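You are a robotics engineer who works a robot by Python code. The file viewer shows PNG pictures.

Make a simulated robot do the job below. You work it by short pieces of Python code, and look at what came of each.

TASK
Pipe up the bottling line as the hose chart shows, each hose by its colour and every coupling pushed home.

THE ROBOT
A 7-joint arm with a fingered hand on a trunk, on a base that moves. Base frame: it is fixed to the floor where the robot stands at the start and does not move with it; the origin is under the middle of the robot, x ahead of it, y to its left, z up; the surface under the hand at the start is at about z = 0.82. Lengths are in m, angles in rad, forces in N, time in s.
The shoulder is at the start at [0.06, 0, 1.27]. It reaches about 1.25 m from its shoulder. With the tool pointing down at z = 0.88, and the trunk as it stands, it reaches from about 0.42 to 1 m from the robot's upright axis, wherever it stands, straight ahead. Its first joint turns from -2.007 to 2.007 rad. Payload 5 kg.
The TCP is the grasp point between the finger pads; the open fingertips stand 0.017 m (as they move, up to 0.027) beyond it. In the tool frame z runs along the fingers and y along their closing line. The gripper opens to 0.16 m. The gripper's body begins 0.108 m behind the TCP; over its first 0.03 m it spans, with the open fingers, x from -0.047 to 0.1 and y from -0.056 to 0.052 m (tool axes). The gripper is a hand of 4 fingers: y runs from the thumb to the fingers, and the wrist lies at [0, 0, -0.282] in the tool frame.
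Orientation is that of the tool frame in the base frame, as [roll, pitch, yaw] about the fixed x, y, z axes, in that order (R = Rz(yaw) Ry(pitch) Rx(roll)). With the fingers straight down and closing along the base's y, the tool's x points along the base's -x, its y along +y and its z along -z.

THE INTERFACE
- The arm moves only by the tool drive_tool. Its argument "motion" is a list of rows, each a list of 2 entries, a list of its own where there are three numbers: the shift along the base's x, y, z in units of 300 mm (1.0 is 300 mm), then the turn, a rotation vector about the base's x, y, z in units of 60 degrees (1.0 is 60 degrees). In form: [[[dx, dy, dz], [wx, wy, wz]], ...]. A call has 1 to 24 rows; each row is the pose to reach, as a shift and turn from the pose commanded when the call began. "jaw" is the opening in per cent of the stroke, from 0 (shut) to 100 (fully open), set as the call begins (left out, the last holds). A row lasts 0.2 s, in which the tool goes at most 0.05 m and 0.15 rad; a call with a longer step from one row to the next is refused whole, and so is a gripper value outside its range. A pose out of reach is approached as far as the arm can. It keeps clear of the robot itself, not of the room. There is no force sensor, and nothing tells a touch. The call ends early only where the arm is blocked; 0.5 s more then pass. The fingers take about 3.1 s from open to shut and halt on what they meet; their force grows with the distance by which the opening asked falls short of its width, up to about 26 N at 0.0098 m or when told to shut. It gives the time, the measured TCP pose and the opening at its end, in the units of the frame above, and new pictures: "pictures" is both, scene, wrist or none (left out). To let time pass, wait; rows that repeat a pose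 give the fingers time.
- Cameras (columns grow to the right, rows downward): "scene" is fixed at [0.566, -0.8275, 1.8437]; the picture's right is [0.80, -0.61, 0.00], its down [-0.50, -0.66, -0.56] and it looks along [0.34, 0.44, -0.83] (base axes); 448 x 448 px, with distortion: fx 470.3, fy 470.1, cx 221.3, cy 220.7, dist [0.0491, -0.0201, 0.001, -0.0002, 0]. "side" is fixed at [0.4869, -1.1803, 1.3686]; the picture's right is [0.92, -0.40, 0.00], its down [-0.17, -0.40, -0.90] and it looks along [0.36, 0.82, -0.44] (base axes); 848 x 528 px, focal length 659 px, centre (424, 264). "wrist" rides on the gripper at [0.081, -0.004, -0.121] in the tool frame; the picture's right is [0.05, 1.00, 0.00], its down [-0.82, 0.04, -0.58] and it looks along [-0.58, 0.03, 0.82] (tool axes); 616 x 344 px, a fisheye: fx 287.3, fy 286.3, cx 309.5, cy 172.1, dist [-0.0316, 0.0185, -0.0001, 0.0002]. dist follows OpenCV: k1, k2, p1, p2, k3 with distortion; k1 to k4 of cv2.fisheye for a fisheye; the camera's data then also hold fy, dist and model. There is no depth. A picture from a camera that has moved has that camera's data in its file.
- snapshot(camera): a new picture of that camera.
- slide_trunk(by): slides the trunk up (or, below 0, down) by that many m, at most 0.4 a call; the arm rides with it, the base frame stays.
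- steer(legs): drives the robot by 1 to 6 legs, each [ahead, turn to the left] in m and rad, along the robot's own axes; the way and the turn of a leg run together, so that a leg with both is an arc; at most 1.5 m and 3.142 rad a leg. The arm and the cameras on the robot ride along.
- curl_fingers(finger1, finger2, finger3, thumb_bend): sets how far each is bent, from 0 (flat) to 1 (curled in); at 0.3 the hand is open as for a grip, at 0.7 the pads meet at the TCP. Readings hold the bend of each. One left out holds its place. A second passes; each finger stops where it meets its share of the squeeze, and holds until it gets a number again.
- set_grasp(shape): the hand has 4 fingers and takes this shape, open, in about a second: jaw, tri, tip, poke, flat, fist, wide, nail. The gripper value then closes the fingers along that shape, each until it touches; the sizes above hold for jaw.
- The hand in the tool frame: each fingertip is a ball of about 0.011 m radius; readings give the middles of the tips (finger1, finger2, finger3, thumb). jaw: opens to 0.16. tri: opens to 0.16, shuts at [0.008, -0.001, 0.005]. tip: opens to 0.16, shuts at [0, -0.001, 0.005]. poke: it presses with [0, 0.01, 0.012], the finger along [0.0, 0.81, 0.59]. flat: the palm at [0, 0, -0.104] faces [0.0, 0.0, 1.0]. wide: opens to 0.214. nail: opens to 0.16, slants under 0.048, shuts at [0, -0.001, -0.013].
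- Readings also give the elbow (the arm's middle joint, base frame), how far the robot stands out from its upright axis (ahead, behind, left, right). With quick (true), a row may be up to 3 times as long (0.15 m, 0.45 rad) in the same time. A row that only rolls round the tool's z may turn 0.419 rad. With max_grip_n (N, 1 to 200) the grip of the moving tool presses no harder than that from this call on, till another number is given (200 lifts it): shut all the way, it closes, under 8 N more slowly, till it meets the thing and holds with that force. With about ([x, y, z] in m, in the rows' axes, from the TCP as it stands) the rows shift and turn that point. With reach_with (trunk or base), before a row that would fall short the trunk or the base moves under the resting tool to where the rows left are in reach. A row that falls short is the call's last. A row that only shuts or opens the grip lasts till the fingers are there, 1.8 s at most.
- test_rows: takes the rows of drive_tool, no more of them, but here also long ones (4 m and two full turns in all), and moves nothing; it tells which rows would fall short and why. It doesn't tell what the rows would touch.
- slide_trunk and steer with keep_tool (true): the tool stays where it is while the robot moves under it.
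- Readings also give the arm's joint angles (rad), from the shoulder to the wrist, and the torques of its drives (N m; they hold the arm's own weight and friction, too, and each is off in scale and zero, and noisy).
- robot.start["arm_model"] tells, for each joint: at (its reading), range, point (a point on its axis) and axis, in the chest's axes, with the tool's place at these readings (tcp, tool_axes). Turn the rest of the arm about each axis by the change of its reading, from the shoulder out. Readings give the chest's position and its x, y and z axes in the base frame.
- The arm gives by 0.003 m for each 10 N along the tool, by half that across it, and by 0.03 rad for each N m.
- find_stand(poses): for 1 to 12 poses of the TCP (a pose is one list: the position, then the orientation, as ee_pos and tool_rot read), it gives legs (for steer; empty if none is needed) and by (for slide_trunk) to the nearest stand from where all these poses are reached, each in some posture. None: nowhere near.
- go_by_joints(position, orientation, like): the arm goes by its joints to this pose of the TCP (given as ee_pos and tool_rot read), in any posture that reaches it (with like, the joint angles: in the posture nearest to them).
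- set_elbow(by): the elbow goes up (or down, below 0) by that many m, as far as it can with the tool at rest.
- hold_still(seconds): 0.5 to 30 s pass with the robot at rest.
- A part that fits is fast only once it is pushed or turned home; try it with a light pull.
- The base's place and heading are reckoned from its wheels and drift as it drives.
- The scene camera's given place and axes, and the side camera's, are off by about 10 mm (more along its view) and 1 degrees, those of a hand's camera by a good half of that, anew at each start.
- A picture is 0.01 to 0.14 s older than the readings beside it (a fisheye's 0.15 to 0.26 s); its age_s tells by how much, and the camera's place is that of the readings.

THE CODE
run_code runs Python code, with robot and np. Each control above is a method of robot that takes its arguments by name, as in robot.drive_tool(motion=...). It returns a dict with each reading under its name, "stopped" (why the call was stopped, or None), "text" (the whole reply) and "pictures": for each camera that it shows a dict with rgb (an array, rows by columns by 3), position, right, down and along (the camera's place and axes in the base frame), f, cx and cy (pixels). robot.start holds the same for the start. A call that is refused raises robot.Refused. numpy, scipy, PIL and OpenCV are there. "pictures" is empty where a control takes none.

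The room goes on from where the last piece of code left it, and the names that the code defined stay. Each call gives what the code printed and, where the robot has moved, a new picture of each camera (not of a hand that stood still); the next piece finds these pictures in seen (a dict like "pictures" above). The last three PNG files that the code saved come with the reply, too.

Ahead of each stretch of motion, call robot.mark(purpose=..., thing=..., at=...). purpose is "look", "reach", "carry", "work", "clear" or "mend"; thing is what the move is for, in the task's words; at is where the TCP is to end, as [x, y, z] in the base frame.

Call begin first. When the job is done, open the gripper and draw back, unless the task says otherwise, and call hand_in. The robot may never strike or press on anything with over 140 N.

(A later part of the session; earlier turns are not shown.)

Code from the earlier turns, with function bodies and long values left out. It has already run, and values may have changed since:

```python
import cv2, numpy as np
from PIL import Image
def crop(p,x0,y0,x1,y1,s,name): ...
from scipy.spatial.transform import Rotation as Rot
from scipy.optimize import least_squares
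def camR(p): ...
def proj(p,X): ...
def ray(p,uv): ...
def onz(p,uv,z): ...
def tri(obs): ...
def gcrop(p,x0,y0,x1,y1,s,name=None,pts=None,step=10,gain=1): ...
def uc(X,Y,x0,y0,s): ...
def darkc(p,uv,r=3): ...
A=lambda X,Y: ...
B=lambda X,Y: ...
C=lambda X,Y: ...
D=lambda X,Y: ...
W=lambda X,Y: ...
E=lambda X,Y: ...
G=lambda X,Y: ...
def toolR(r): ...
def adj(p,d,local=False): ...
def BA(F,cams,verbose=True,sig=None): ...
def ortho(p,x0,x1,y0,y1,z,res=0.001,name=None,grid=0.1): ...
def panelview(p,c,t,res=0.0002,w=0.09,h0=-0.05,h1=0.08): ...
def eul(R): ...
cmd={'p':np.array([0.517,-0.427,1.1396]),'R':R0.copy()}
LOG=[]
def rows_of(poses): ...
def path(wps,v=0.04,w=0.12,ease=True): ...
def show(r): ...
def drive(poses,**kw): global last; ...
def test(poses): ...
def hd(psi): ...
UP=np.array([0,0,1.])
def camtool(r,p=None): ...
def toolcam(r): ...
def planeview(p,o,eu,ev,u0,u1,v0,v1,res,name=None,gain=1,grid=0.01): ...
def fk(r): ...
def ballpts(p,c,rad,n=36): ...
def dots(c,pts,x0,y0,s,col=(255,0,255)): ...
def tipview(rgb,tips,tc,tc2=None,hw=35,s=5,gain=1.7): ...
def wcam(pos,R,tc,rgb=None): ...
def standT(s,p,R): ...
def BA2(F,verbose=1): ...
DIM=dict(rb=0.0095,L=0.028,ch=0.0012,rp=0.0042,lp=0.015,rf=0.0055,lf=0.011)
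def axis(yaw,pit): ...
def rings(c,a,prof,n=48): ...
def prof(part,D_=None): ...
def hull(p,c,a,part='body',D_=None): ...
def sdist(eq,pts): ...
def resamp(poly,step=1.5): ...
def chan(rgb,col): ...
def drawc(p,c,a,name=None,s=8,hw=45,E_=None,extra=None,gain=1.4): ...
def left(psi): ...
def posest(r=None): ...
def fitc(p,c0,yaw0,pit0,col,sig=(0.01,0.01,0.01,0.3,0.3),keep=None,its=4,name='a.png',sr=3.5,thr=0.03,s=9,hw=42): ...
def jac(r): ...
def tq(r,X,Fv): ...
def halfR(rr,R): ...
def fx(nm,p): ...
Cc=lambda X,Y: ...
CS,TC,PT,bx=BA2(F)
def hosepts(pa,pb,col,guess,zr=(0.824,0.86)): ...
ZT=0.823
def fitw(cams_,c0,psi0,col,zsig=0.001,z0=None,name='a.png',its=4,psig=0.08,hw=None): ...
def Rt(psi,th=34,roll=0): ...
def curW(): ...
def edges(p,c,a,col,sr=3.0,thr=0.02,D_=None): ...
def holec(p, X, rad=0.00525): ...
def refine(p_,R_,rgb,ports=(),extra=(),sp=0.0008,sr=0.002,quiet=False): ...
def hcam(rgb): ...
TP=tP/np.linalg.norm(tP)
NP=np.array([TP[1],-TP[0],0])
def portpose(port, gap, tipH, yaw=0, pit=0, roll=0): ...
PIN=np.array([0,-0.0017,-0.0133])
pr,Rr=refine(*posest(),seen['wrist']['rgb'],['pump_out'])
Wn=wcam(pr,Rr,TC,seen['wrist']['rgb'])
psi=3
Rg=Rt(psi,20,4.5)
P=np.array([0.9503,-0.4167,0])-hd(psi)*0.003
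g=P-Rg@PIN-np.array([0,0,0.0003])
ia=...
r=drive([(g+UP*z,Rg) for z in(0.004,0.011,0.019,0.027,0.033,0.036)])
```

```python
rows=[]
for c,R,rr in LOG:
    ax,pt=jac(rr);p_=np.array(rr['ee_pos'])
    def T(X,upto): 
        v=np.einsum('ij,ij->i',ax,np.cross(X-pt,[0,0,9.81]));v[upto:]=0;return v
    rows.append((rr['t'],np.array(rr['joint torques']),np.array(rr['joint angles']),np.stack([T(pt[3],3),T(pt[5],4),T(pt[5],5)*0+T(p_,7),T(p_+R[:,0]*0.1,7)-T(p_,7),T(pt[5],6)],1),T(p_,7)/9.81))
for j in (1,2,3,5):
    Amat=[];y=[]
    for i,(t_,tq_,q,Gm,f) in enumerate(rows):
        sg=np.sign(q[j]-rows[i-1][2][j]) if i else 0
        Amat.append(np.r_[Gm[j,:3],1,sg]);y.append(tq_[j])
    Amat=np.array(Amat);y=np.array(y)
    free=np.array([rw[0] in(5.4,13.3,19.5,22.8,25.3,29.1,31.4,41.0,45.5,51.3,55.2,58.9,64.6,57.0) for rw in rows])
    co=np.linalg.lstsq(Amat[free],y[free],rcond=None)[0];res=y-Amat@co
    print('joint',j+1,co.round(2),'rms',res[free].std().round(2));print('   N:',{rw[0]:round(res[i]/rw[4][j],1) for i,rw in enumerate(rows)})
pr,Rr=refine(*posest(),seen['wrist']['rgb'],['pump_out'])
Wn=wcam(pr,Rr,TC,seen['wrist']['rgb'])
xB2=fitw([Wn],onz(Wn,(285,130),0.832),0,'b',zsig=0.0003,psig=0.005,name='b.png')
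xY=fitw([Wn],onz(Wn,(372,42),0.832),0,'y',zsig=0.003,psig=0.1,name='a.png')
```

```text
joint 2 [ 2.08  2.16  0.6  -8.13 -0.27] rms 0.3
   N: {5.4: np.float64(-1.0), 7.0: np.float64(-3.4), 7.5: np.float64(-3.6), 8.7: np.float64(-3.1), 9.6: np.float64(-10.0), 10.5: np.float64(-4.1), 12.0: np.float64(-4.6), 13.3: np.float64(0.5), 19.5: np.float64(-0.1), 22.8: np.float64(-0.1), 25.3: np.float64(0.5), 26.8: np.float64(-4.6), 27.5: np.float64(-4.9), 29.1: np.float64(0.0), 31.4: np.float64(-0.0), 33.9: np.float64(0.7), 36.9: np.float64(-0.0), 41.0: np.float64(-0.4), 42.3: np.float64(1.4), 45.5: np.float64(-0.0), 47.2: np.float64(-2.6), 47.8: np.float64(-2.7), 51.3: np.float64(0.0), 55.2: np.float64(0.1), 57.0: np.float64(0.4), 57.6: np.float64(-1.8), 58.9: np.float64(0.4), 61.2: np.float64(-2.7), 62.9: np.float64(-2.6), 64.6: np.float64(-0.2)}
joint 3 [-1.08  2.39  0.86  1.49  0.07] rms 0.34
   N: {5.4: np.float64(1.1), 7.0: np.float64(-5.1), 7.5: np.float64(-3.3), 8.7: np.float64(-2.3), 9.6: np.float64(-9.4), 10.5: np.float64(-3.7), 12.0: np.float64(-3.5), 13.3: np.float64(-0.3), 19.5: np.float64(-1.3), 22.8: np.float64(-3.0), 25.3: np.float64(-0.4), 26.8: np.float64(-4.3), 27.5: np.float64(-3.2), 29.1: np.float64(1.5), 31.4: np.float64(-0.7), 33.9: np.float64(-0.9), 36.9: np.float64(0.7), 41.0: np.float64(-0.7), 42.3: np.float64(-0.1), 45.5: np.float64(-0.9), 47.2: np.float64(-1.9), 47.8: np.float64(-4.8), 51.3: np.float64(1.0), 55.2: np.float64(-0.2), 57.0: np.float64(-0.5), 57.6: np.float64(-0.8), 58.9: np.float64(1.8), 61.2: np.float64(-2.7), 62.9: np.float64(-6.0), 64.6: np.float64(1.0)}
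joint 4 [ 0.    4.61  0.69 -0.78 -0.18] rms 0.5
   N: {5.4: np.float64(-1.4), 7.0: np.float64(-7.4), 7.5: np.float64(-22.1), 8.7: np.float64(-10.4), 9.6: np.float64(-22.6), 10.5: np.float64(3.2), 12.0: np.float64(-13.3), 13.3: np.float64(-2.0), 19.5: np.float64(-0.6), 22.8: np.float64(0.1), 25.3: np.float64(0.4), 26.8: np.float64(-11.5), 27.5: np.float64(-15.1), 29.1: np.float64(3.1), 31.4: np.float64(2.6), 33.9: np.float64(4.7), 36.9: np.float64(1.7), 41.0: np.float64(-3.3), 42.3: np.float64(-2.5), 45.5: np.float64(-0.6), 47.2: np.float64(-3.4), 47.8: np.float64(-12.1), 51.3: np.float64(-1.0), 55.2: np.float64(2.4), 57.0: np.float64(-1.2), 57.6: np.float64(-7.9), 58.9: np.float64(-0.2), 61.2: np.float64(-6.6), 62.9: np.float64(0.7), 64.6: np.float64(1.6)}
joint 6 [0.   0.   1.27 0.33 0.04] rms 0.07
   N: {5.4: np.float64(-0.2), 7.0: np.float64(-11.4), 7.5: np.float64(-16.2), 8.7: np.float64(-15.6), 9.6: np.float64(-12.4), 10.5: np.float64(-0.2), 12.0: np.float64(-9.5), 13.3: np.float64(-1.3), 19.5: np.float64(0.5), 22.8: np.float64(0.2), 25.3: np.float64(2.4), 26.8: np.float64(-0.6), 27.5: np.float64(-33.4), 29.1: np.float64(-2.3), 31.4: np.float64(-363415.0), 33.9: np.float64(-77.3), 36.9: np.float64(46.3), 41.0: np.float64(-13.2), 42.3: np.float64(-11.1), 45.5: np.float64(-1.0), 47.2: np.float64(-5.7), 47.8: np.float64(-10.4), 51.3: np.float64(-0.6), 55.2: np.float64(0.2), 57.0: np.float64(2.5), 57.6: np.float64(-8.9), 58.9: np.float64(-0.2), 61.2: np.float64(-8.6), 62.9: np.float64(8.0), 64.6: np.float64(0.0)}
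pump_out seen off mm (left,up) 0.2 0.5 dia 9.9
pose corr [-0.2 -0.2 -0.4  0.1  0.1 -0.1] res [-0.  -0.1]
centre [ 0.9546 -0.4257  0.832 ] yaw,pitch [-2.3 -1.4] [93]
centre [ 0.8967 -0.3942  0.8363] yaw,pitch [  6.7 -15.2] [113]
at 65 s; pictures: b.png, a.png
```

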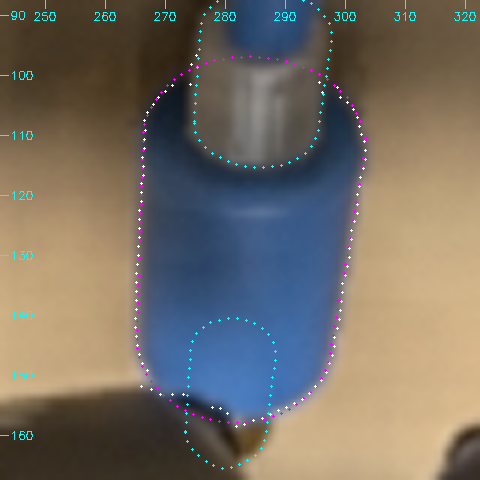

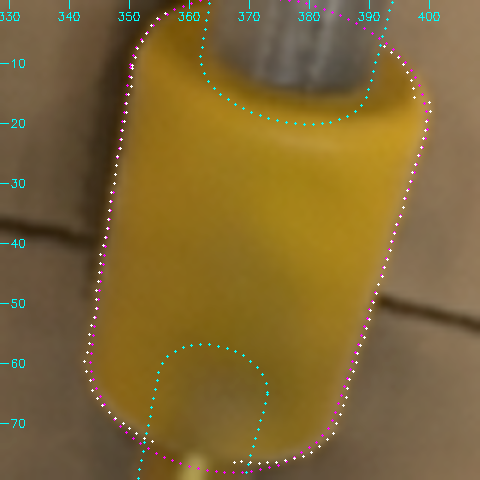

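```python
for th in (10,12,15):
    RH=Rt(0,th,2.2)
    Rg=Rt(-2.3,th,2.2);P=np.array([0.9546,-0.4257,ZT+0.0105])-hd(-2.3)*0.005
    print(th,(RH@(np.array([[0.03,0.1245,-0.015],[0,0.02,-0.012],[0,-0.022,-0.0143],[-0.03,0.1245,-0.015]])-PIN).T).T.round(4).tolist())
    test([(P-Rg@PIN,Rg),portpose('pump_out',-0.018,[0.036,0,-0.003])])
```

```text
10 [[-0.0298, 0.1262, 0.0013], [0.0002, 0.0217, -0.0004], [-0.0002, -0.0203, 0.0002], [0.0292, 0.1258, 0.0117]]
would fall short: row 2 (row 2: the arm is stretched; short by 0.055 m and 0.07 rad; no clear posture reaches the last pose from here; it does with the base 0.2 m ahead and 0.0 to the left; it does with the tool turned by [-0.052, -0.524, -0.017] rad about the base axes; with reach_with the robot looks for a place from which the rows are in reach)
fingertips at the last pose, as now bent (base frame): [[0.978, -0.307, 0.869], [0.996, -0.424, 0.867], [1.037, -0.313, 0.881], [0.993, -0.449, 0.869]]
12 [[-0.0297, 0.1263, 0.0003], [0.0003, 0.0217, -0.0004], [-0.0002, -0.0203, 0.0002], [0.029, 0.1258, 0.0127]]
would fall short: row 2 (row 2: the arm is stretched; short by 0.042 m and 0.052 rad; no clear posture reaches the last pose from here; it does with the base 0.1 m ahead and 0.0 to the left and the trunk moved by -0.15; it does with the tool turned by [-0.052, -0.524, -0.017] rad about the base axes; with reach_with the robot looks for a place from which the rows are in reach)
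fingertips at the last pose, as now bent (base frame): [[0.978, -0.307, 0.868], [0.996, -0.424, 0.867], [1.037, -0.313, 0.882], [0.993, -0.449, 0.869]]
15 [[-0.0294, 0.1263, -0.0013], [0.0003, 0.0217, -0.0004], [-0.0003, -0.0203, 0.0002], [0.0285, 0.1257, 0.0142]]
would fall short: row 2 (row 2: the arm is stretched; short by 0.022 m and 0.017 rad; no clear posture reaches the last pose from here; it does with the base 0.1 m ahead and 0.0 to the left; it does with the tool turned by [-0.052, -0.524, -0.017] rad about the base axes; with reach_with the robot looks for a place from which the rows are in reach)
fingertips at the last pose, as now bent (base frame): [[0.979, -0.307, 0.867], [0.996, -0.424, 0.867], [1.036, -0.313, 0.883], [0.993, -0.449, 0.869]]
at 65 s; pictures: scene, wrist, side
```

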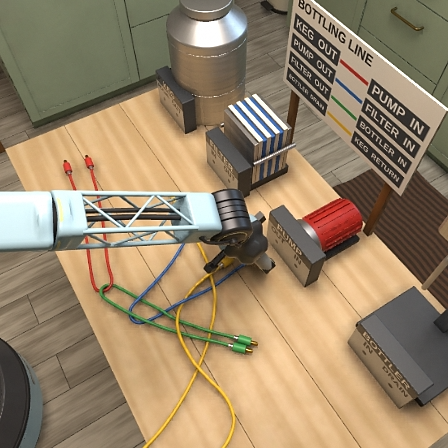

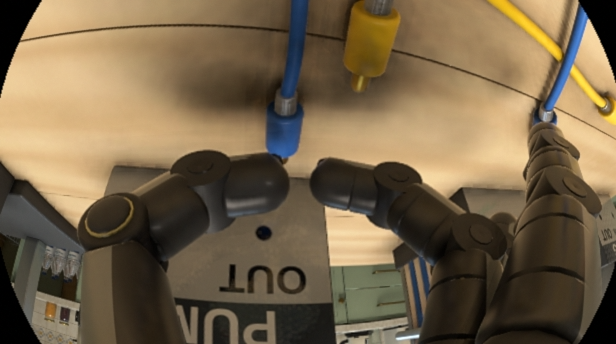

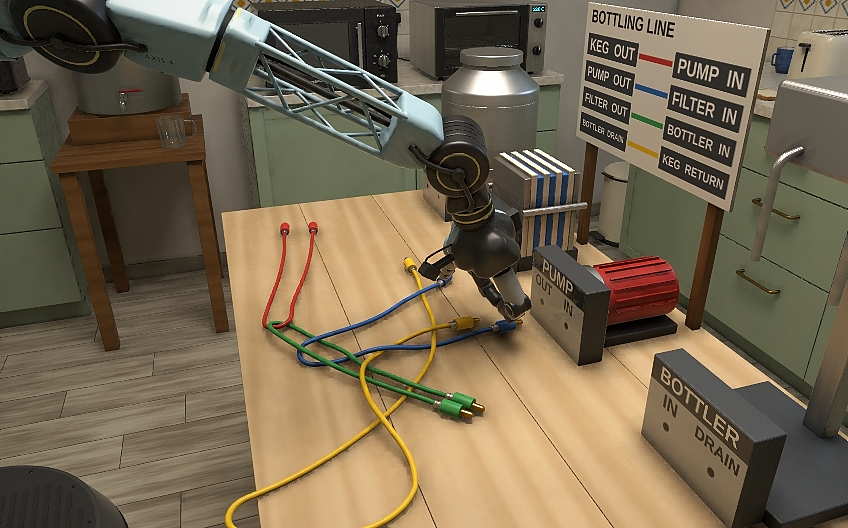

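```python
robot.mark(purpose='reach',thing='blue hose coupling',at=cmd['p'].tolist())
r=robot.steer(legs=[[0,-0.83],[0.34,0]],keep_tool=True);print(r['text']);last=r
```

```text
t: 79.1
ee_pos: [0.9517, -0.4222, 0.8564]
tool_rot: [3.062, 0.344, -3.126]
grip_width: 0.0
shape: nail
bend: [0.27, 0.76, 0.27, 0.86]
fingertips: [[0.0303, 0.095, 0.0032], [0.0002, 0.0064, -0.0126], [-0.0296, 0.0939, 0.0045], [0.0, -0.0119, -0.0139]]
joint angles: [-0.389, 0.932, 0.25, 1.911, -0.607, 0.016, -1.323]
joint torques: [-0.5, -32.74, 4.19, -11.82, -0.13, -1.13, 0.01]
elbow: [0.6575, -0.4712, 1.54]
trunk travel left (down, up): [-0.629, 0.361]
robot x, y, heading: [0.2257, -0.2533, -0.836]
stands out: [0.674, 0.31, 0.525, 0.35]
chest position: [0.2307, -0.2513, 1.2735]
chest axes: [[0.6682, -0.744, 0.0001], [0.744, 0.6682, -0.0002], [0.0, 0.0002, 1.0]]
at 79 s; pictures: scene, wrist, side
```

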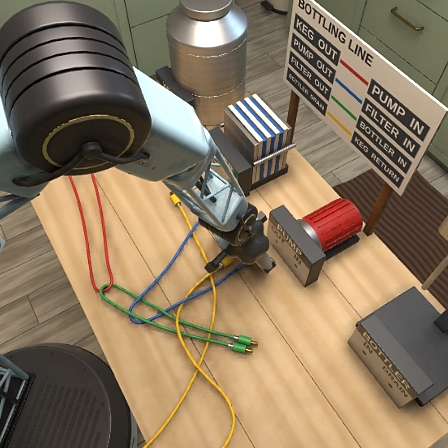

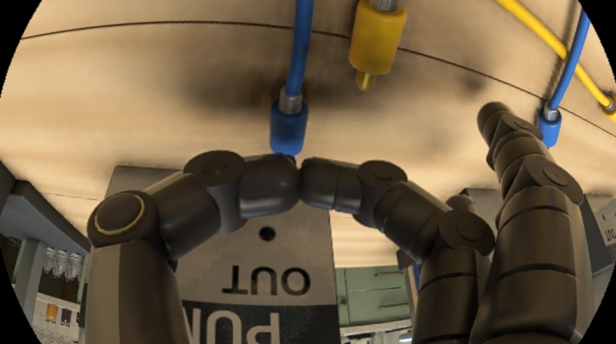

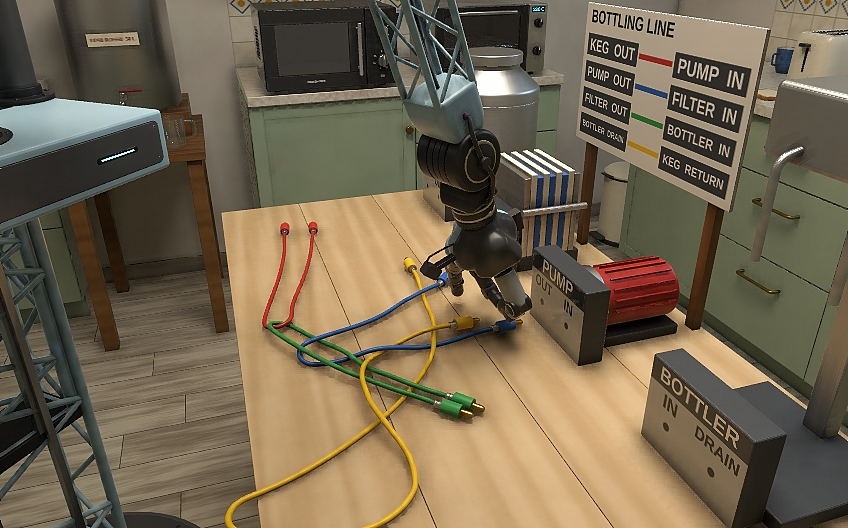

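```python
wS=seen['wrist'];rS=last
Wn=wcam(np.array(rS['ee_pos']),toolR(rS),TC,wS['rgb'])
ks=[k for k in PT if k[:3] in('pum','fil','keg','bot')]
gcrop(Wn,0,150,360,344,4,'a.png',pts=proj(Wn,[PT[k] for k in ks]),gain=1.3)
gcrop(Wn,420,160,616,290,6,'b.png',pts=proj(Wn,[PT[k] for k in ks]),gain=1.3)
print({k:proj(Wn,PT[k])[0].round(1).tolist() for k in ks})
```

```text
{'keg_ret': [616.7, 214.5], 'keg_out': [604.4, 216.3], 'fil_in': [548.9, 223.5], 'fil_out': [510.9, 227.4], 'pump_out': [274.2, 233.6], 'pump_in': [158.0, 225.3], 'bot_in': [-39.9, 192.5], 'bot_drain': [-69.4, 185.9], 'keg_br': [585.5, 193.0], 'keg_tr': [612.5, 262.9], 'keg_tl': [635.6, 249.3], 'fil_br': [468.1, 188.0], 'fil_bl': [550.5, 191.5], 'fil_tr': [502.2, 312.7], 'fil_tl': [582.0, 278.9], 'pump_br': [121.5, 167.4], 'pump_bl': [330.5, 180.3], 'pump_tr': [85.8, 327.3], 'pump_tl': [346.7, 347.5], 'bot_bl': [-0.5, 157.7], 'bot_tl': [-46.3, 276.2], 'bot_tr': [-107.6, 242.0], 'keg_bl': [612.7, 193.9]}
at 79 s; pictures: a.png, b.png
```

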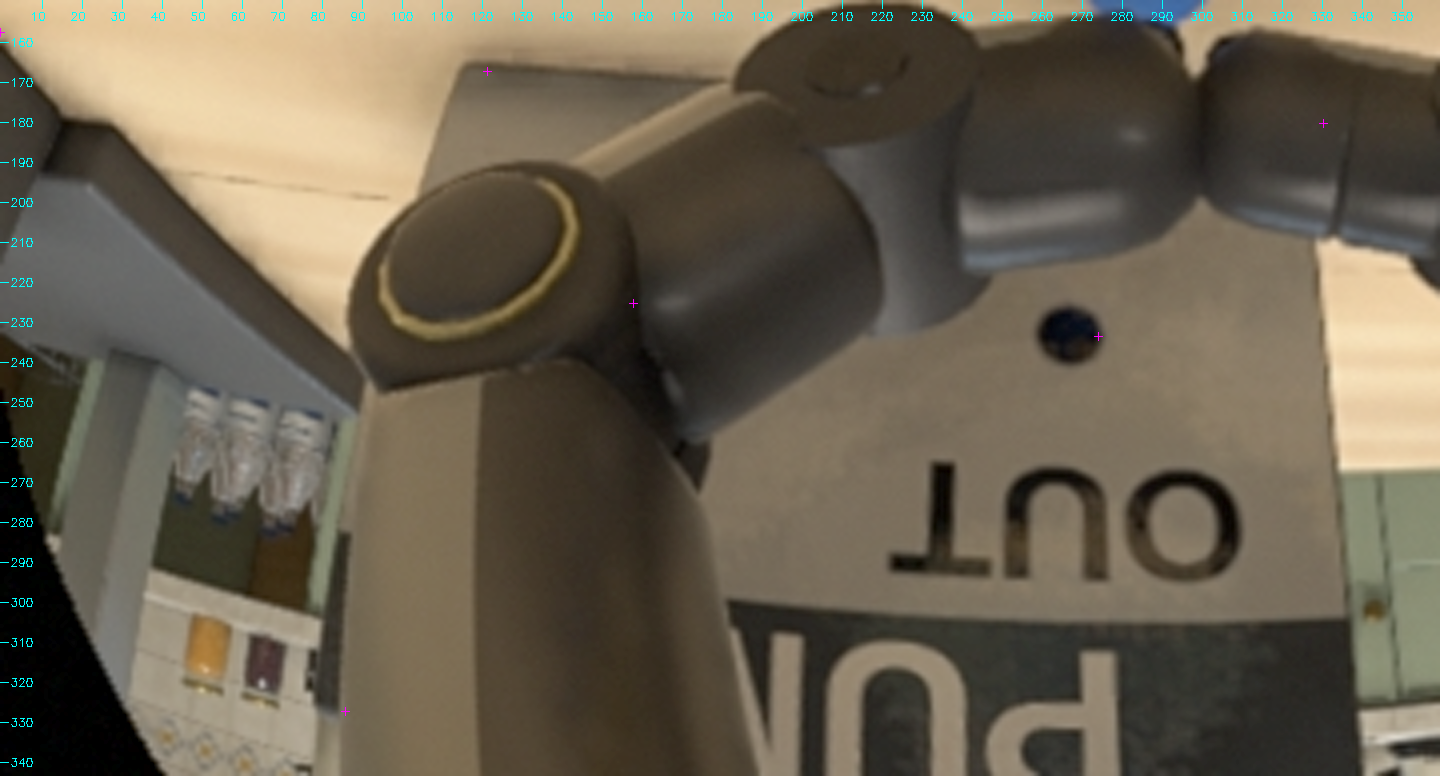

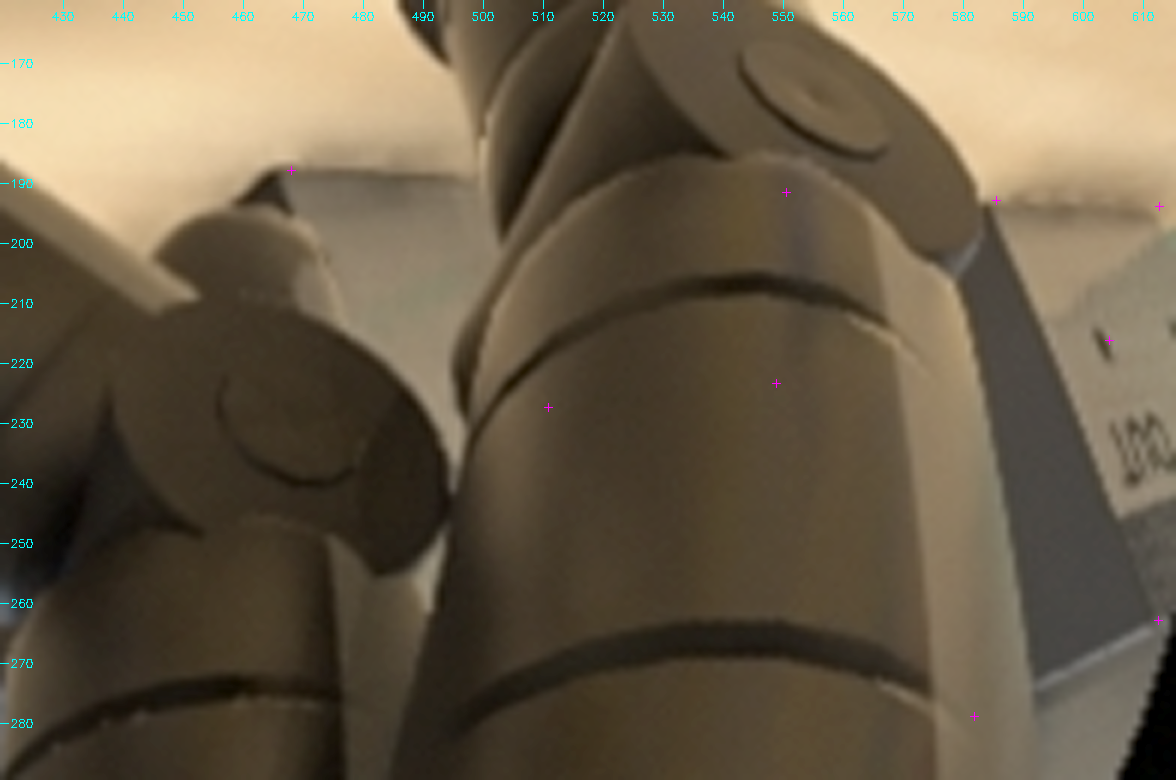

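```python
obs=[('pump_out',darkc(wS,(267,233),11),.25),('pump_br',(116,165.3),.6),('fil_br',(465.5,187.7),.6),('keg_out',(603.5,217),.5),('keg_tr',(611.5,263.5),.6),('keg_br',(584,193.5),.6)]
p0=np.array(rS['ee_pos']);Rr0=toolR(rS)
def res(x):
    W_=wcam(p0+x[:3],Rot.from_rotvec(x[3:]).as_matrix()@Rr0,TC)
    return np.concatenate([(proj(W_,PT[k])[0]-np.array(uv))/s for k,uv,s in obs]+[x[:3]/[.02,.02,.0008],x[3:]/[.002,.002,.02]])
s=least_squares(res,np.zeros(6),x_scale=.001);print((s.x*1e3).round(1),s.fun.round(1))
# odometry frame -> map frame
ODO=dict(c=p0.copy(),d=np.array([s.x[0],s.x[1],0]),th=s.x[5])
def odoM(): return Rot.from_euler('z',ODO['th']).as_matrix()
def o2w(p,R): return odoM()@(np.array(p)-ODO['c'])+ODO['c']+ODO['d'],odoM()@R
def rows_of(poses):
    M=odoM().T
    return [[(M@(p-cmd['p'])/0.3).tolist(),(M@Rot.from_matrix(R@cmd['R'].T).as_rotvec()/(np.pi/3)).tolist()] for p,R in poses]
def posest(r=None):
    r=r or last;p_,R_=o2w(r['ee_pos'],toolR(r))
    return p_,Rot.from_rotvec(0.6*Rot.from_matrix(R_@cmd['R'].T).as_rotvec()).as_matrix()@cmd['R']
def tres(r):
    ax,pt=jac(r);p_=np.array(r['ee_pos'])
    def T(X,upto):
        v=np.einsum('ij,ij->i',ax,np.cross(X-pt,[0,0,9.81]));v[upto:]=0;return v
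    return np.stack([T(pt[3],3),T(pt[5],4),T(p_,7),np.ones(7)],1),np.cross(ax,p_-pt)
def show(r):
    p_,R=o2w(r['ee_pos'],toolR(r));e=Rot.from_matrix(R@cmd['R'].T).as_rotvec()
    print('t',r['t'],'stop',r['stopped'],'ee',p_.round(4),'err mm',np.round((p_-cmd['p'])*1e3,1),'rot mrad',np.round(e*1e3,0),'grip',r['grip_width'],'bend',r['bend'])
    print('  q',r['joint angles'],'tq',r['joint torques'],'chestz',r['chest position'][2])
print('old cmd',cmd['p'],eul(cmd['R']))
cmd['p'],cmd['R']=o2w(p0,Rr0);print('new',cmd['p'],eul(cmd['R']))
Wn=wcam(p0+s.x[:3],Rot.from_rotvec(s.x[3:]).as_matrix()@Rr0,TC,wS['rgb'])
xB2=fitw([Wn],[0.9546,-0.4257],-2,'b',zsig=0.0003,psig=0.005,name='b.png')
RH=Rt(0,12,2.2);psi=-2.3;Rg=Rt(psi,12,2.2)
P=np.array([0.9546,-0.4257,ZT+0.0105])-hd(psi)*0.005;g=P-Rg@PIN
robot.mark(purpose='reach',thing='blue hose coupling',at=g.tolist())
r=drive(path([(g+UP*0.02,Rg),(g+UP*0.006,Rg)],v=0.005,w=0.04),jaw=17,max_grip_n=200,pictures='wrist');print(r['fingertips'])
x,ia=fitc(hcam(r['pictures']['wrist']['rgb']),[0.005,0,-0.008],0,0,'b',sig=(0.01,0.01,0.01,0.3,0.02),s=8,hw=45)
```

```text
[ 1.7  4.3 -0.4 -0.5  0.   3.7] [ 0.4 -0.7 -0.9  1.3 -0.7  0.3 -0.3 -0.1 -0.   0.7  0.8 -0.1  0.1  0.2
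 -0.5 -0.2  0.   0.2]
old cmd [ 0.95170673 -0.41394727  0.856874  ] [ 3.05803505  0.34794408 -3.11778179]
new [ 0.95338593 -0.41785381  0.8564    ] [ 3.062       0.344      -3.12226209]
centre [ 0.9535 -0.4256  0.8322] yaw,pitch [-1.9 -1.4] [91]
t 80.9 stop None ee [ 0.9536 -0.4226  0.8267] err mm [1.1 0.9 0.1] rot mrad [ 3. -1. -1.] grip 0.0265 bend [0.01, 0.69, 0.01, 0.53]
  q [-0.443, 0.988, 0.225, 1.815, -0.564, 0.18, -1.265] tq [-1.08, -34.41, 4.31, -11.79, -0.08, -0.65, -0.06] chestz 1.2735
[[0.0301, 0.1246, -0.0153], [-0.0001, 0.0239, -0.0115], [-0.03, 0.124, -0.0155], [0.0001, -0.0266, -0.0145]]
centre mm [ 3.5 -0.6 -9.3] yaw,pitch [ 0.3 -3.3] front [ 18.5  -0.6 -10.2] tip [ 34.5  -0.5 -11.1] n 109 med 0.19
at 81 s; pictures: scene, wrist, side, b.png, a.png
```

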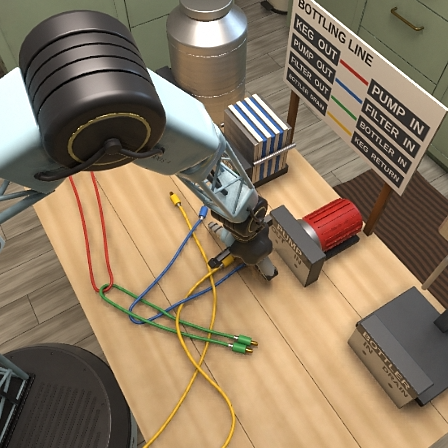

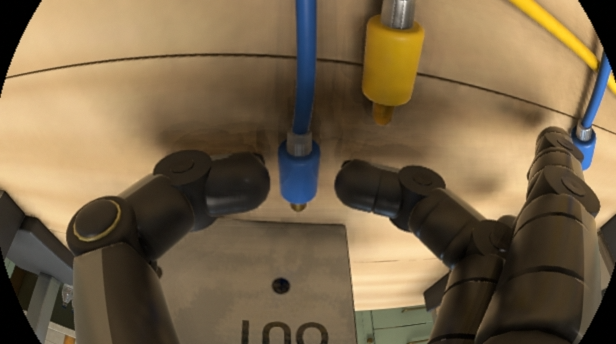

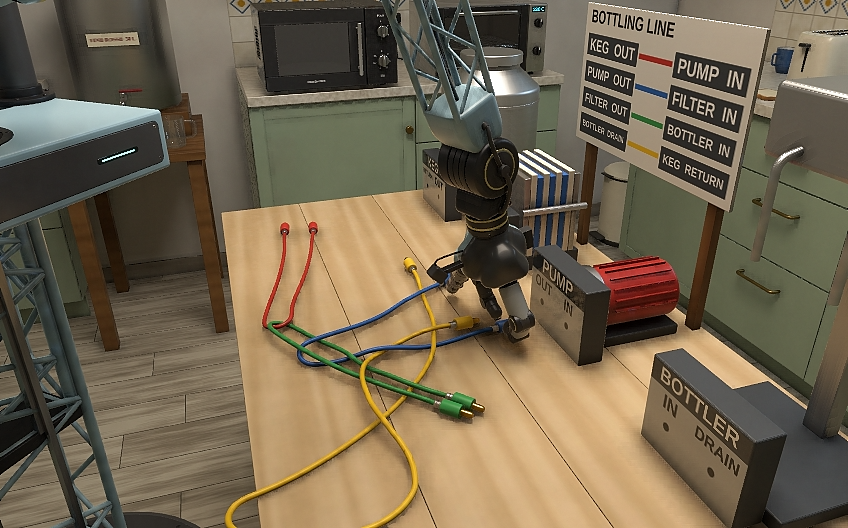

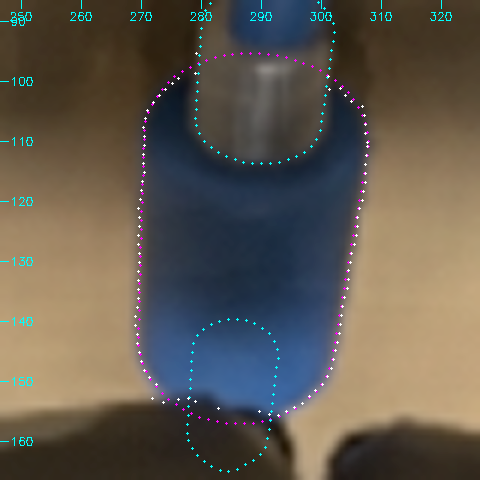

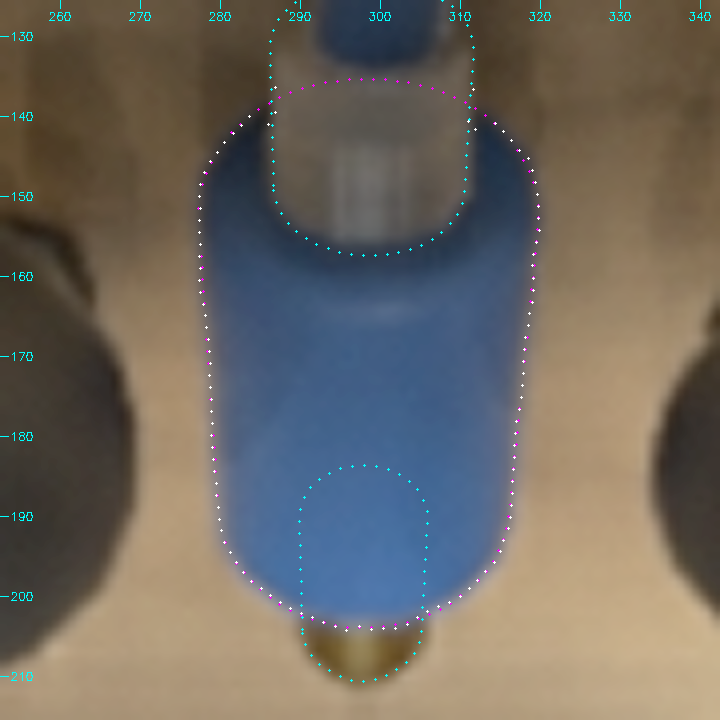

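```python
g=cmd['p']-UP*0.0085-hd(psi)*0.002-left(psi)*0.0005
r=drive([(g+UP*0.003,Rg),(g,Rg)],pictures='wrist')
x,ia=fitc(hcam(r['pictures']['wrist']['rgb']),[0.005,0,-0.002],0,0,'b',sig=(0.01,0.01,0.01,0.3,0.02),name=None,s=6,hw=45)
r=drive([(g,Rg)],jaw=0,pictures='wrist');print(r['fingertips'])
Image.fromarray(np.hstack([ia,gcrop(r['pictures']['wrist'],255,135,345,225,6,gain=1.4)])).save('a.png')
```

```text
t 81.6 stop None ee [ 0.9515 -0.4226  0.8187] err mm [1.1 1.3 0.6] rot mrad [ 2. -4.  1.] grip 0.027 bend [0.01, 0.69, 0.01, 0.53]
  q [-0.45, 1.0, 0.215, 1.813, -0.565, 0.168, -1.262] tq [-1.33, -31.45, 4.92, -9.52, 0.01, -0.31, 0.05] chestz 1.2736
centre mm [ 4.1 -0.6 -1.3] yaw,pitch [ 0.3 -3.4] front [19.1 -0.6 -2.2] tip [35.  -0.5 -3.1] n 110 med 0.18
t 82.5 stop None ee [ 0.9516 -0.4225  0.8187] err mm [1.2 1.4 0.6] rot mrad [-2.  1.  1.] grip 0.0148 bend [0.01, 0.72, 0.01, 0.56]
  q [-0.456, 0.998, 0.211, 1.813, -0.565, 0.169, -1.26] tq [-0.14, -32.78, 4.2, -9.77, -0.04, -0.53, -0.06] chestz 1.2735
[[0.0302, 0.124, -0.0146], [-0.0004, 0.0163, -0.0119], [-0.0299, 0.1241, -0.0143], [-0.0001, -0.0208, -0.0137]]
at 82 s; pictures: scene, wrist, side, a.png
```

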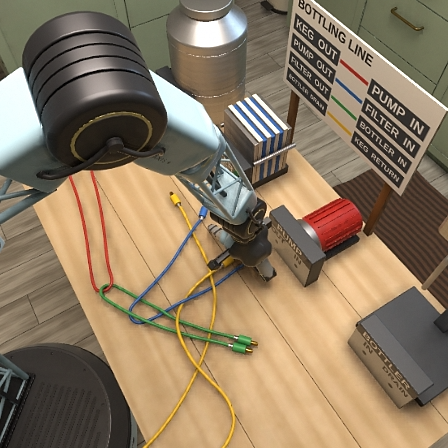

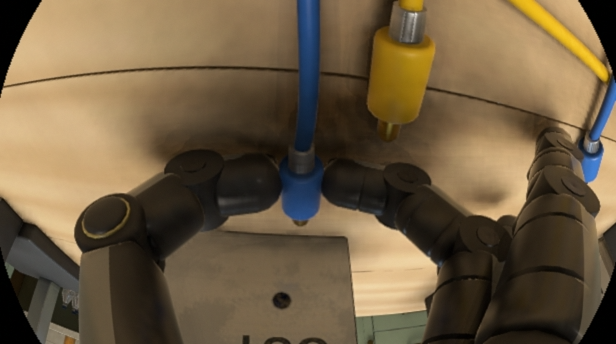

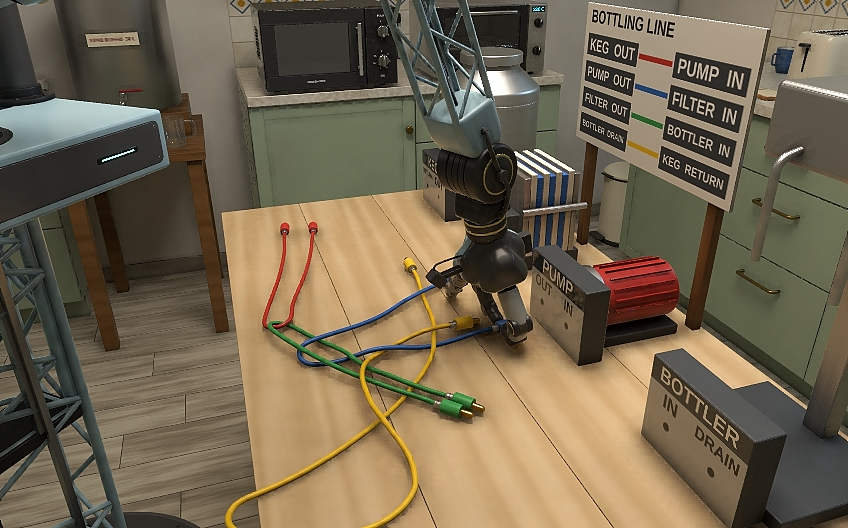

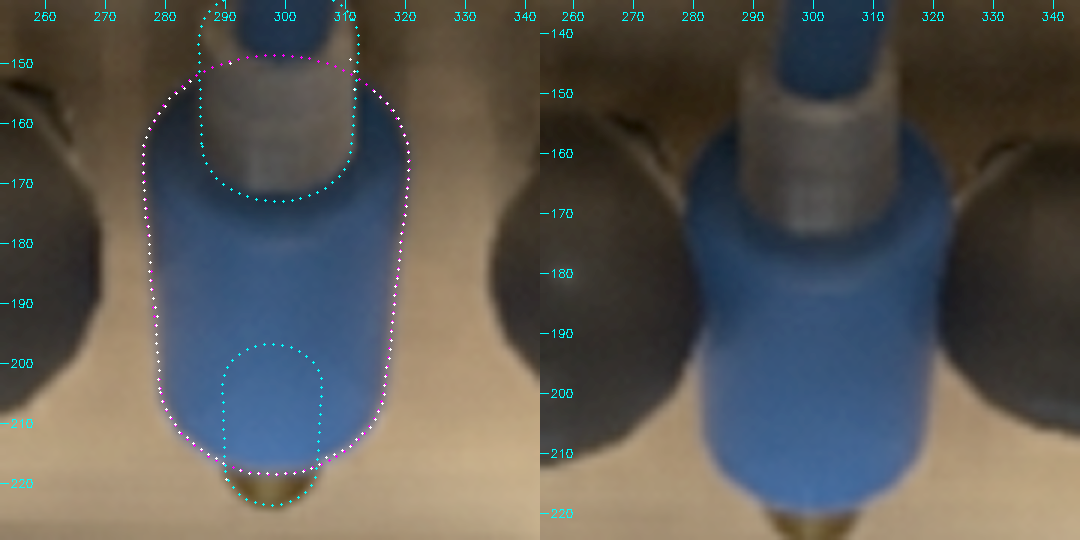

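```python
robot.mark(purpose='carry',thing='blue hose coupling',at=(g+UP*0.035).tolist())
r=drive([(g+UP*z,Rg) for z in(0.002,0.005,0.009,0.013,0.016)],pictures='wrist');print(r['fingertips'])
wA=r['pictures']['wrist']
gcrop(wA,255,135,345,235,8,'a.png',gain=1.4)
```

```text
t 84.0 stop None ee [ 0.9506 -0.4225  0.8342] err mm [0.2 1.4 0.1] rot mrad [ 2. -2. -0.] grip 0.0121 bend [0.22, 0.73, 0.25, 0.57]
  q [-0.44, 0.974, 0.229, 1.827, -0.565, 0.183, -1.264] tq [-0.52, -34.34, 4.56, -13.27, -0.13, -1.18, -0.11] chestz 1.2735
[[0.0305, 0.1009, 0.0025], [0.0001, 0.015, -0.0117], [-0.0301, 0.097, 0.0037], [-0.0005, -0.0198, -0.0152]]
at 84 s; pictures: scene, wrist, side, a.png
```

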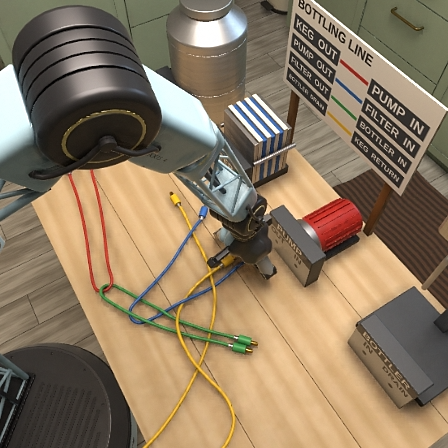

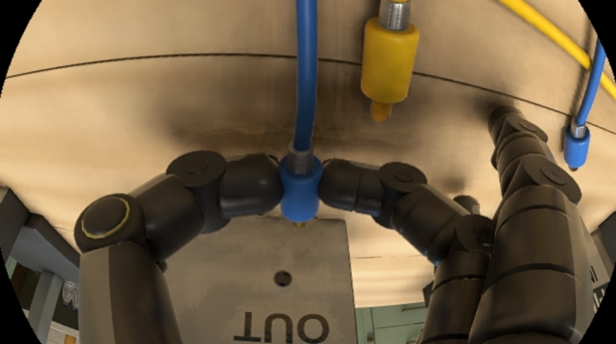

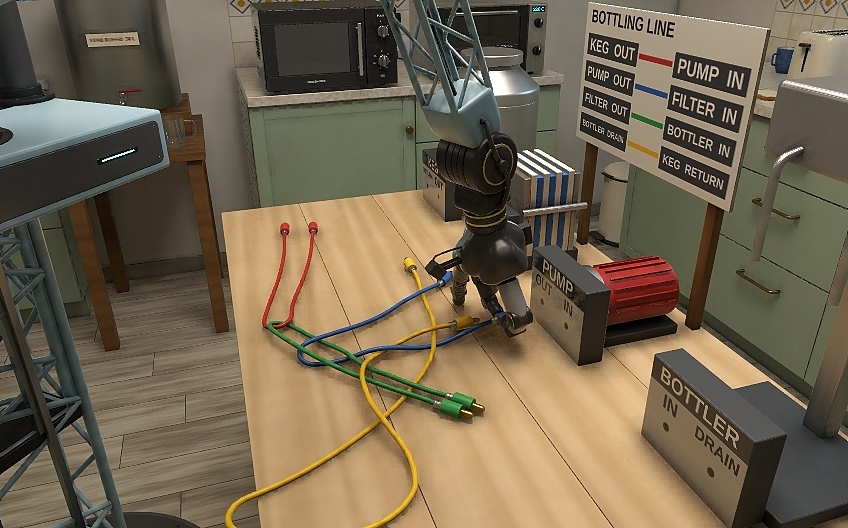

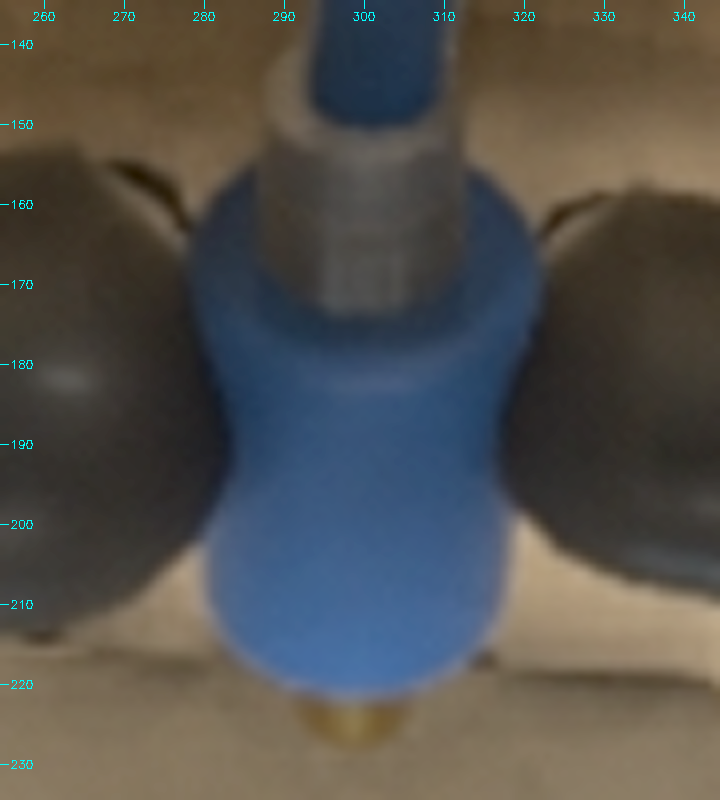

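```python
pp,Rp=portpose('pump_out',0.016,[0.0355,-0.0003,-0.0012])
robot.mark(purpose='carry',thing='blue hose coupling',at=pp.tolist())
r=drive(path([(pp-np.array([0.0007,0.0012,0]),Rp)],v=0.005,w=0.03));print(r['fingertips'])
```

```text
t 85.9 stop None ee [ 0.9632 -0.4307  0.856 ] err mm [0.2 0.3 1.5] rot mrad [0. 0. 3.] grip 0.0115 bend [0.27, 0.73, 0.27, 0.57]
  q [-0.438, 0.948, 0.234, 1.805, -0.536, 0.23, -1.234] tq [-0.61, -34.04, 4.21, -13.58, -0.09, -0.88, 0.07] chestz 1.2735
[[0.0296, 0.0947, 0.005], [0.0001, 0.015, -0.0117], [-0.0298, 0.0952, 0.0046], [-0.0005, -0.0198, -0.0152]]
at 86 s; pictures: scene, wrist, side
```

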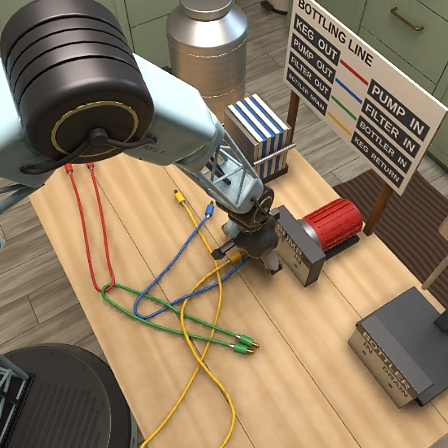

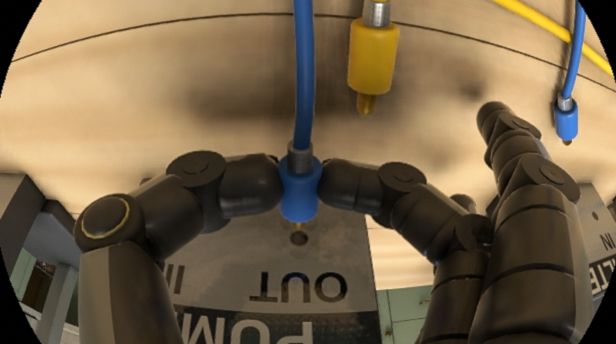

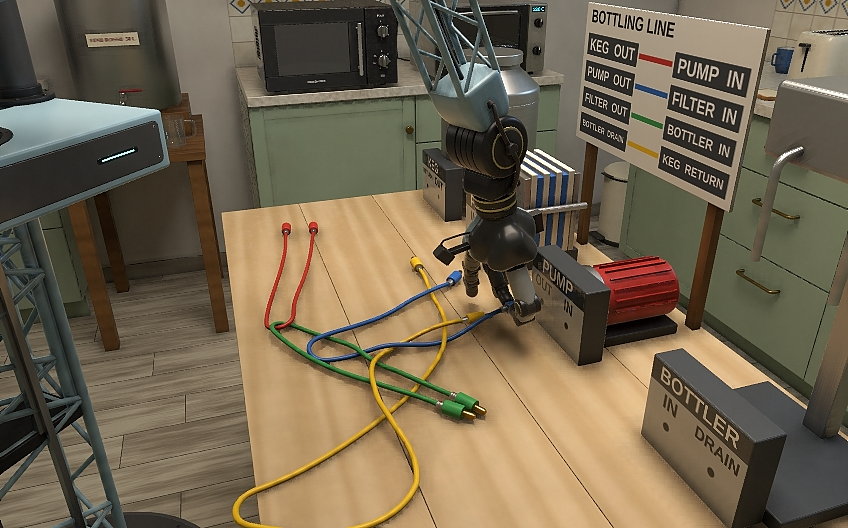

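```python
views=[]
for c,R,rr in LOG:
    if rr['t'] in (57.0,61.2,80.9,81.6):
        Rr_=toolR(rr) if rr['t']<70 else o2w(rr['ee_pos'],toolR(rr))[1];Rm=Rot.from_rotvec(0.6*Rot.from_matrix(Rr_@R.T).as_rotvec()).as_matrix()@R
        views.append((wcam(c,Rm,TC,rr['pictures']['wrist']['rgb']),{57.0:[.947,-.4,13.5],61.2:[.9503,-.4167,3],80.9:[.9535,-.4256,-2],81.6:[.9535,-.4256,-2]}[rr['t']],'b'))
views+=[(CS['w1'],[.9797,.1737,65.5],'y'),(CS['w2'],[.9798,.1748,65.5],'y')]
x=np.r_[0.029,0.0012,np.concatenate([[v[1][0],v[1][1],0.832,np.radians(v[1][2])] for v in views])]
for it in range(4):
    D_=dict(DIM,L=x[0],ch=x[1]);Es=[edges(v[0],x[2+4*i:5+4*i],axis(x[5+4*i],0),v[2],sr=3 if it<2 else 1.5,D_=D_) for i,v in enumerate(views)]
    def res(x):
        D_=dict(DIM,L=x[0],ch=x[1]);return np.concatenate([sdist(hull(v[0],x[2+4*i:5+4*i],axis(x[5+4*i],0),'body',D_)[1],Es[i]) for i,v in enumerate(views)])
    s=least_squares(res,x,loss='cauchy',f_scale=0.25,x_scale=0.001);x=s.x
print(x[:2],x[2:].reshape(-1,4).round(4),np.median(abs(s.fun)))
DIM.update(L=x[0],ch=x[1])
Image.fromarray(np.hstack([drawc(views[i][0],x[2+4*i:5+4*i],axis(x[5+4*i],0),s=6,hw=52) for i in (2,4)])).save('b.png')
gcrop(seen['wrist'],255,135,345,255,8,'a.png',gain=1.4)
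```

```text
[0.02898442 0.00175474] [[ 0.947  -0.3987  0.8311  0.2284]
 [ 0.9496 -0.4161  0.8307  0.0492]
 [ 0.9525 -0.4263  0.8305 -0.0346]
 [ 0.9514 -0.4267  0.8297 -0.0365]
 [ 0.9789  0.1726  0.8336  1.1346]
 [ 0.9775  0.1694  0.8335  1.1454]] 0.11616461396852173
at 86 s; pictures: b.png, a.png
```

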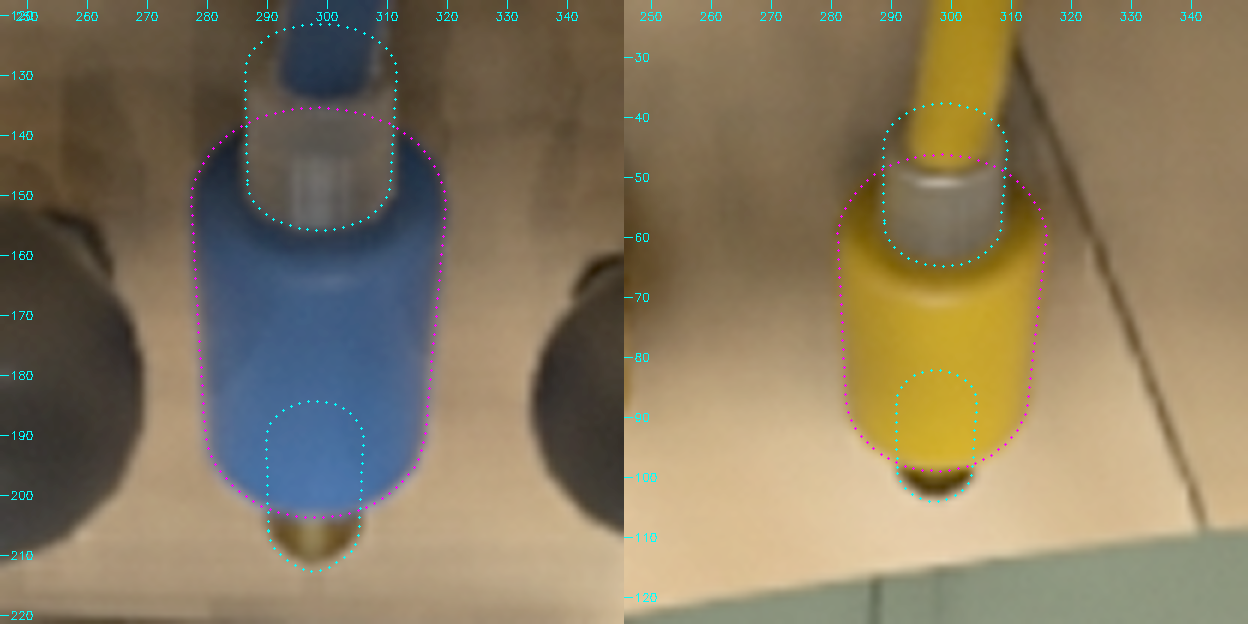

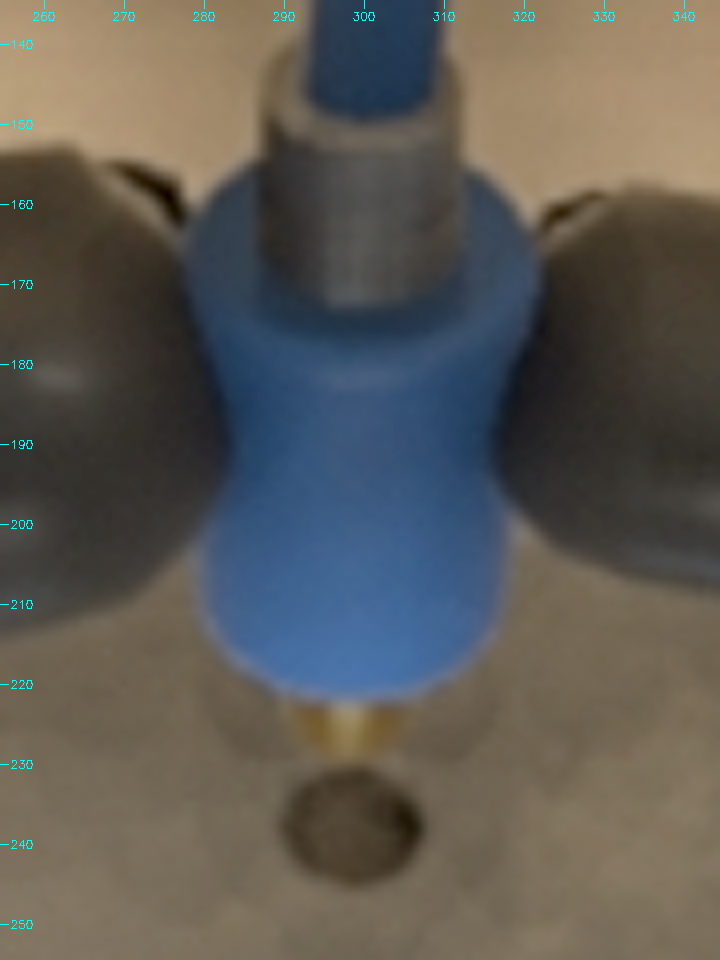

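```python
DIM.update(lp=0.015)
def held(rgb,col,x0=None,name=None,psig=0.15,s=7):
    p=hcam(rgb);x0=np.array([0.005,-0.0003,-0.0015,0,0]) if x0 is None else np.array(x0);x=x0.copy()
    sig=np.array([0.006,0.004,0.003,0.15,psig])
    balls=[(np.array([0.0005,0.0175,0]),0.0128),(np.array([0,-0.019,0]),0.0142)]
    def vis(q):
        d=ray(p,q)
        return all(np.linalg.norm(np.cross(c-p['position'],d))>rad for c,rad in balls)
    for it in range(5):
        E_=edges(p,x[:3],axis(x[3],x[4]),col,sr=4 if it<2 else 1.6)
        fe=hull(p,x[:3],axis(x[3],x[4]),'fer')[1]
        E_=E_[np.array([vis(q) for q in E_])&(sdist(fe,E_)>1.5)]
        def res(x): return np.r_[sdist(hull(p,x[:3],axis(x[3],x[4]))[1],E_)/0.4,(x-x0)/sig]
        s_=least_squares(res,x,loss='soft_l1',f_scale=0.7,x_scale=[.001,.001,.001,.02,.02]);x=s_.x
    a=axis(x[3],x[4]);tip=x[:3]+a*(DIM['L']/2+DIM['lp'])
    print('held centre',(x[:3]*1e3).round(1),'yaw,pitch',np.degrees(x[3:]).round(1),'tip',(tip*1e3).round(1),'n',len(E_),'med',np.median(abs(s_.fun[:-5]*.4)).round(2))
    im=drawc(p,x[:3]+0,a,name,s=s,hw=58,E_=E_)
    return x,tip,im
def H2W(p_,R_):
    M=R_@RH.T;return p_+R_@PIN,M
def portoff(port,p_,R_,x):
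    o,M=H2W(p_,R_);a=M@axis(x[3],x[4]);tip=o+M@x[:3]+a*(DIM['L']/2+DIM['lp']);d=tip-PT[port]
    print('tip - port: in %.1f left %.1f up %.1f mm; axis yaw %.1f pitch %.1f'%(d@NP*1e3,d@TP*1e3,d[2]*1e3,np.degrees(np.arctan2(a@TP,a@NP)),np.degrees(np.arcsin(a[2]))))
    return np.array([d@NP,d@TP,d[2]]),a
xa,_,ia=held(wA['rgb'],'b',s=6)
xh,tip,ib=held(seen['wrist']['rgb'],'b',s=6)
Image.fromarray(np.hstack([ia,ib])).save('a.png')
portoff('pump_out',*posest(),xh)
pr,Rr=refine(*posest(),seen['wrist']['rgb'],['pump_out'])
portoff('pump_out',pr,Rr,xh)
Wn=wcam(pr,Rr,TC,seen['wrist']['rgb'])
gcrop(Wn,120,160,480,344,4,'b.png',pts=proj(Wn,[PT[k] for k in ks]),gain=1.3)
```

```text
held centre [ 6.2 -0.1 -1.7] yaw,pitch [0.2 6.6] tip [35.5  0.   1.7] n 52 med 0.19
held centre [ 8.3 -0.2 -3.4] yaw,pitch [-0.3 13.9] tip [36.9 -0.4  3.7] n 53 med 0.2
tip - port: in -15.0 left -1.0 up 6.5 mm; axis yaw -0.2 pitch 13.9
pump_out seen off mm (left,up) -0.2 1.1 dia 10.2
pose corr [-0.4  0.3 -0.8  0.   0.2  0.1] res [ 0.1 -0.2]
tip - port: in -15.4 left -0.7 up 5.7 mm; axis yaw -0.2 pitch 13.9
at 86 s; pictures: a.png, b.png
```

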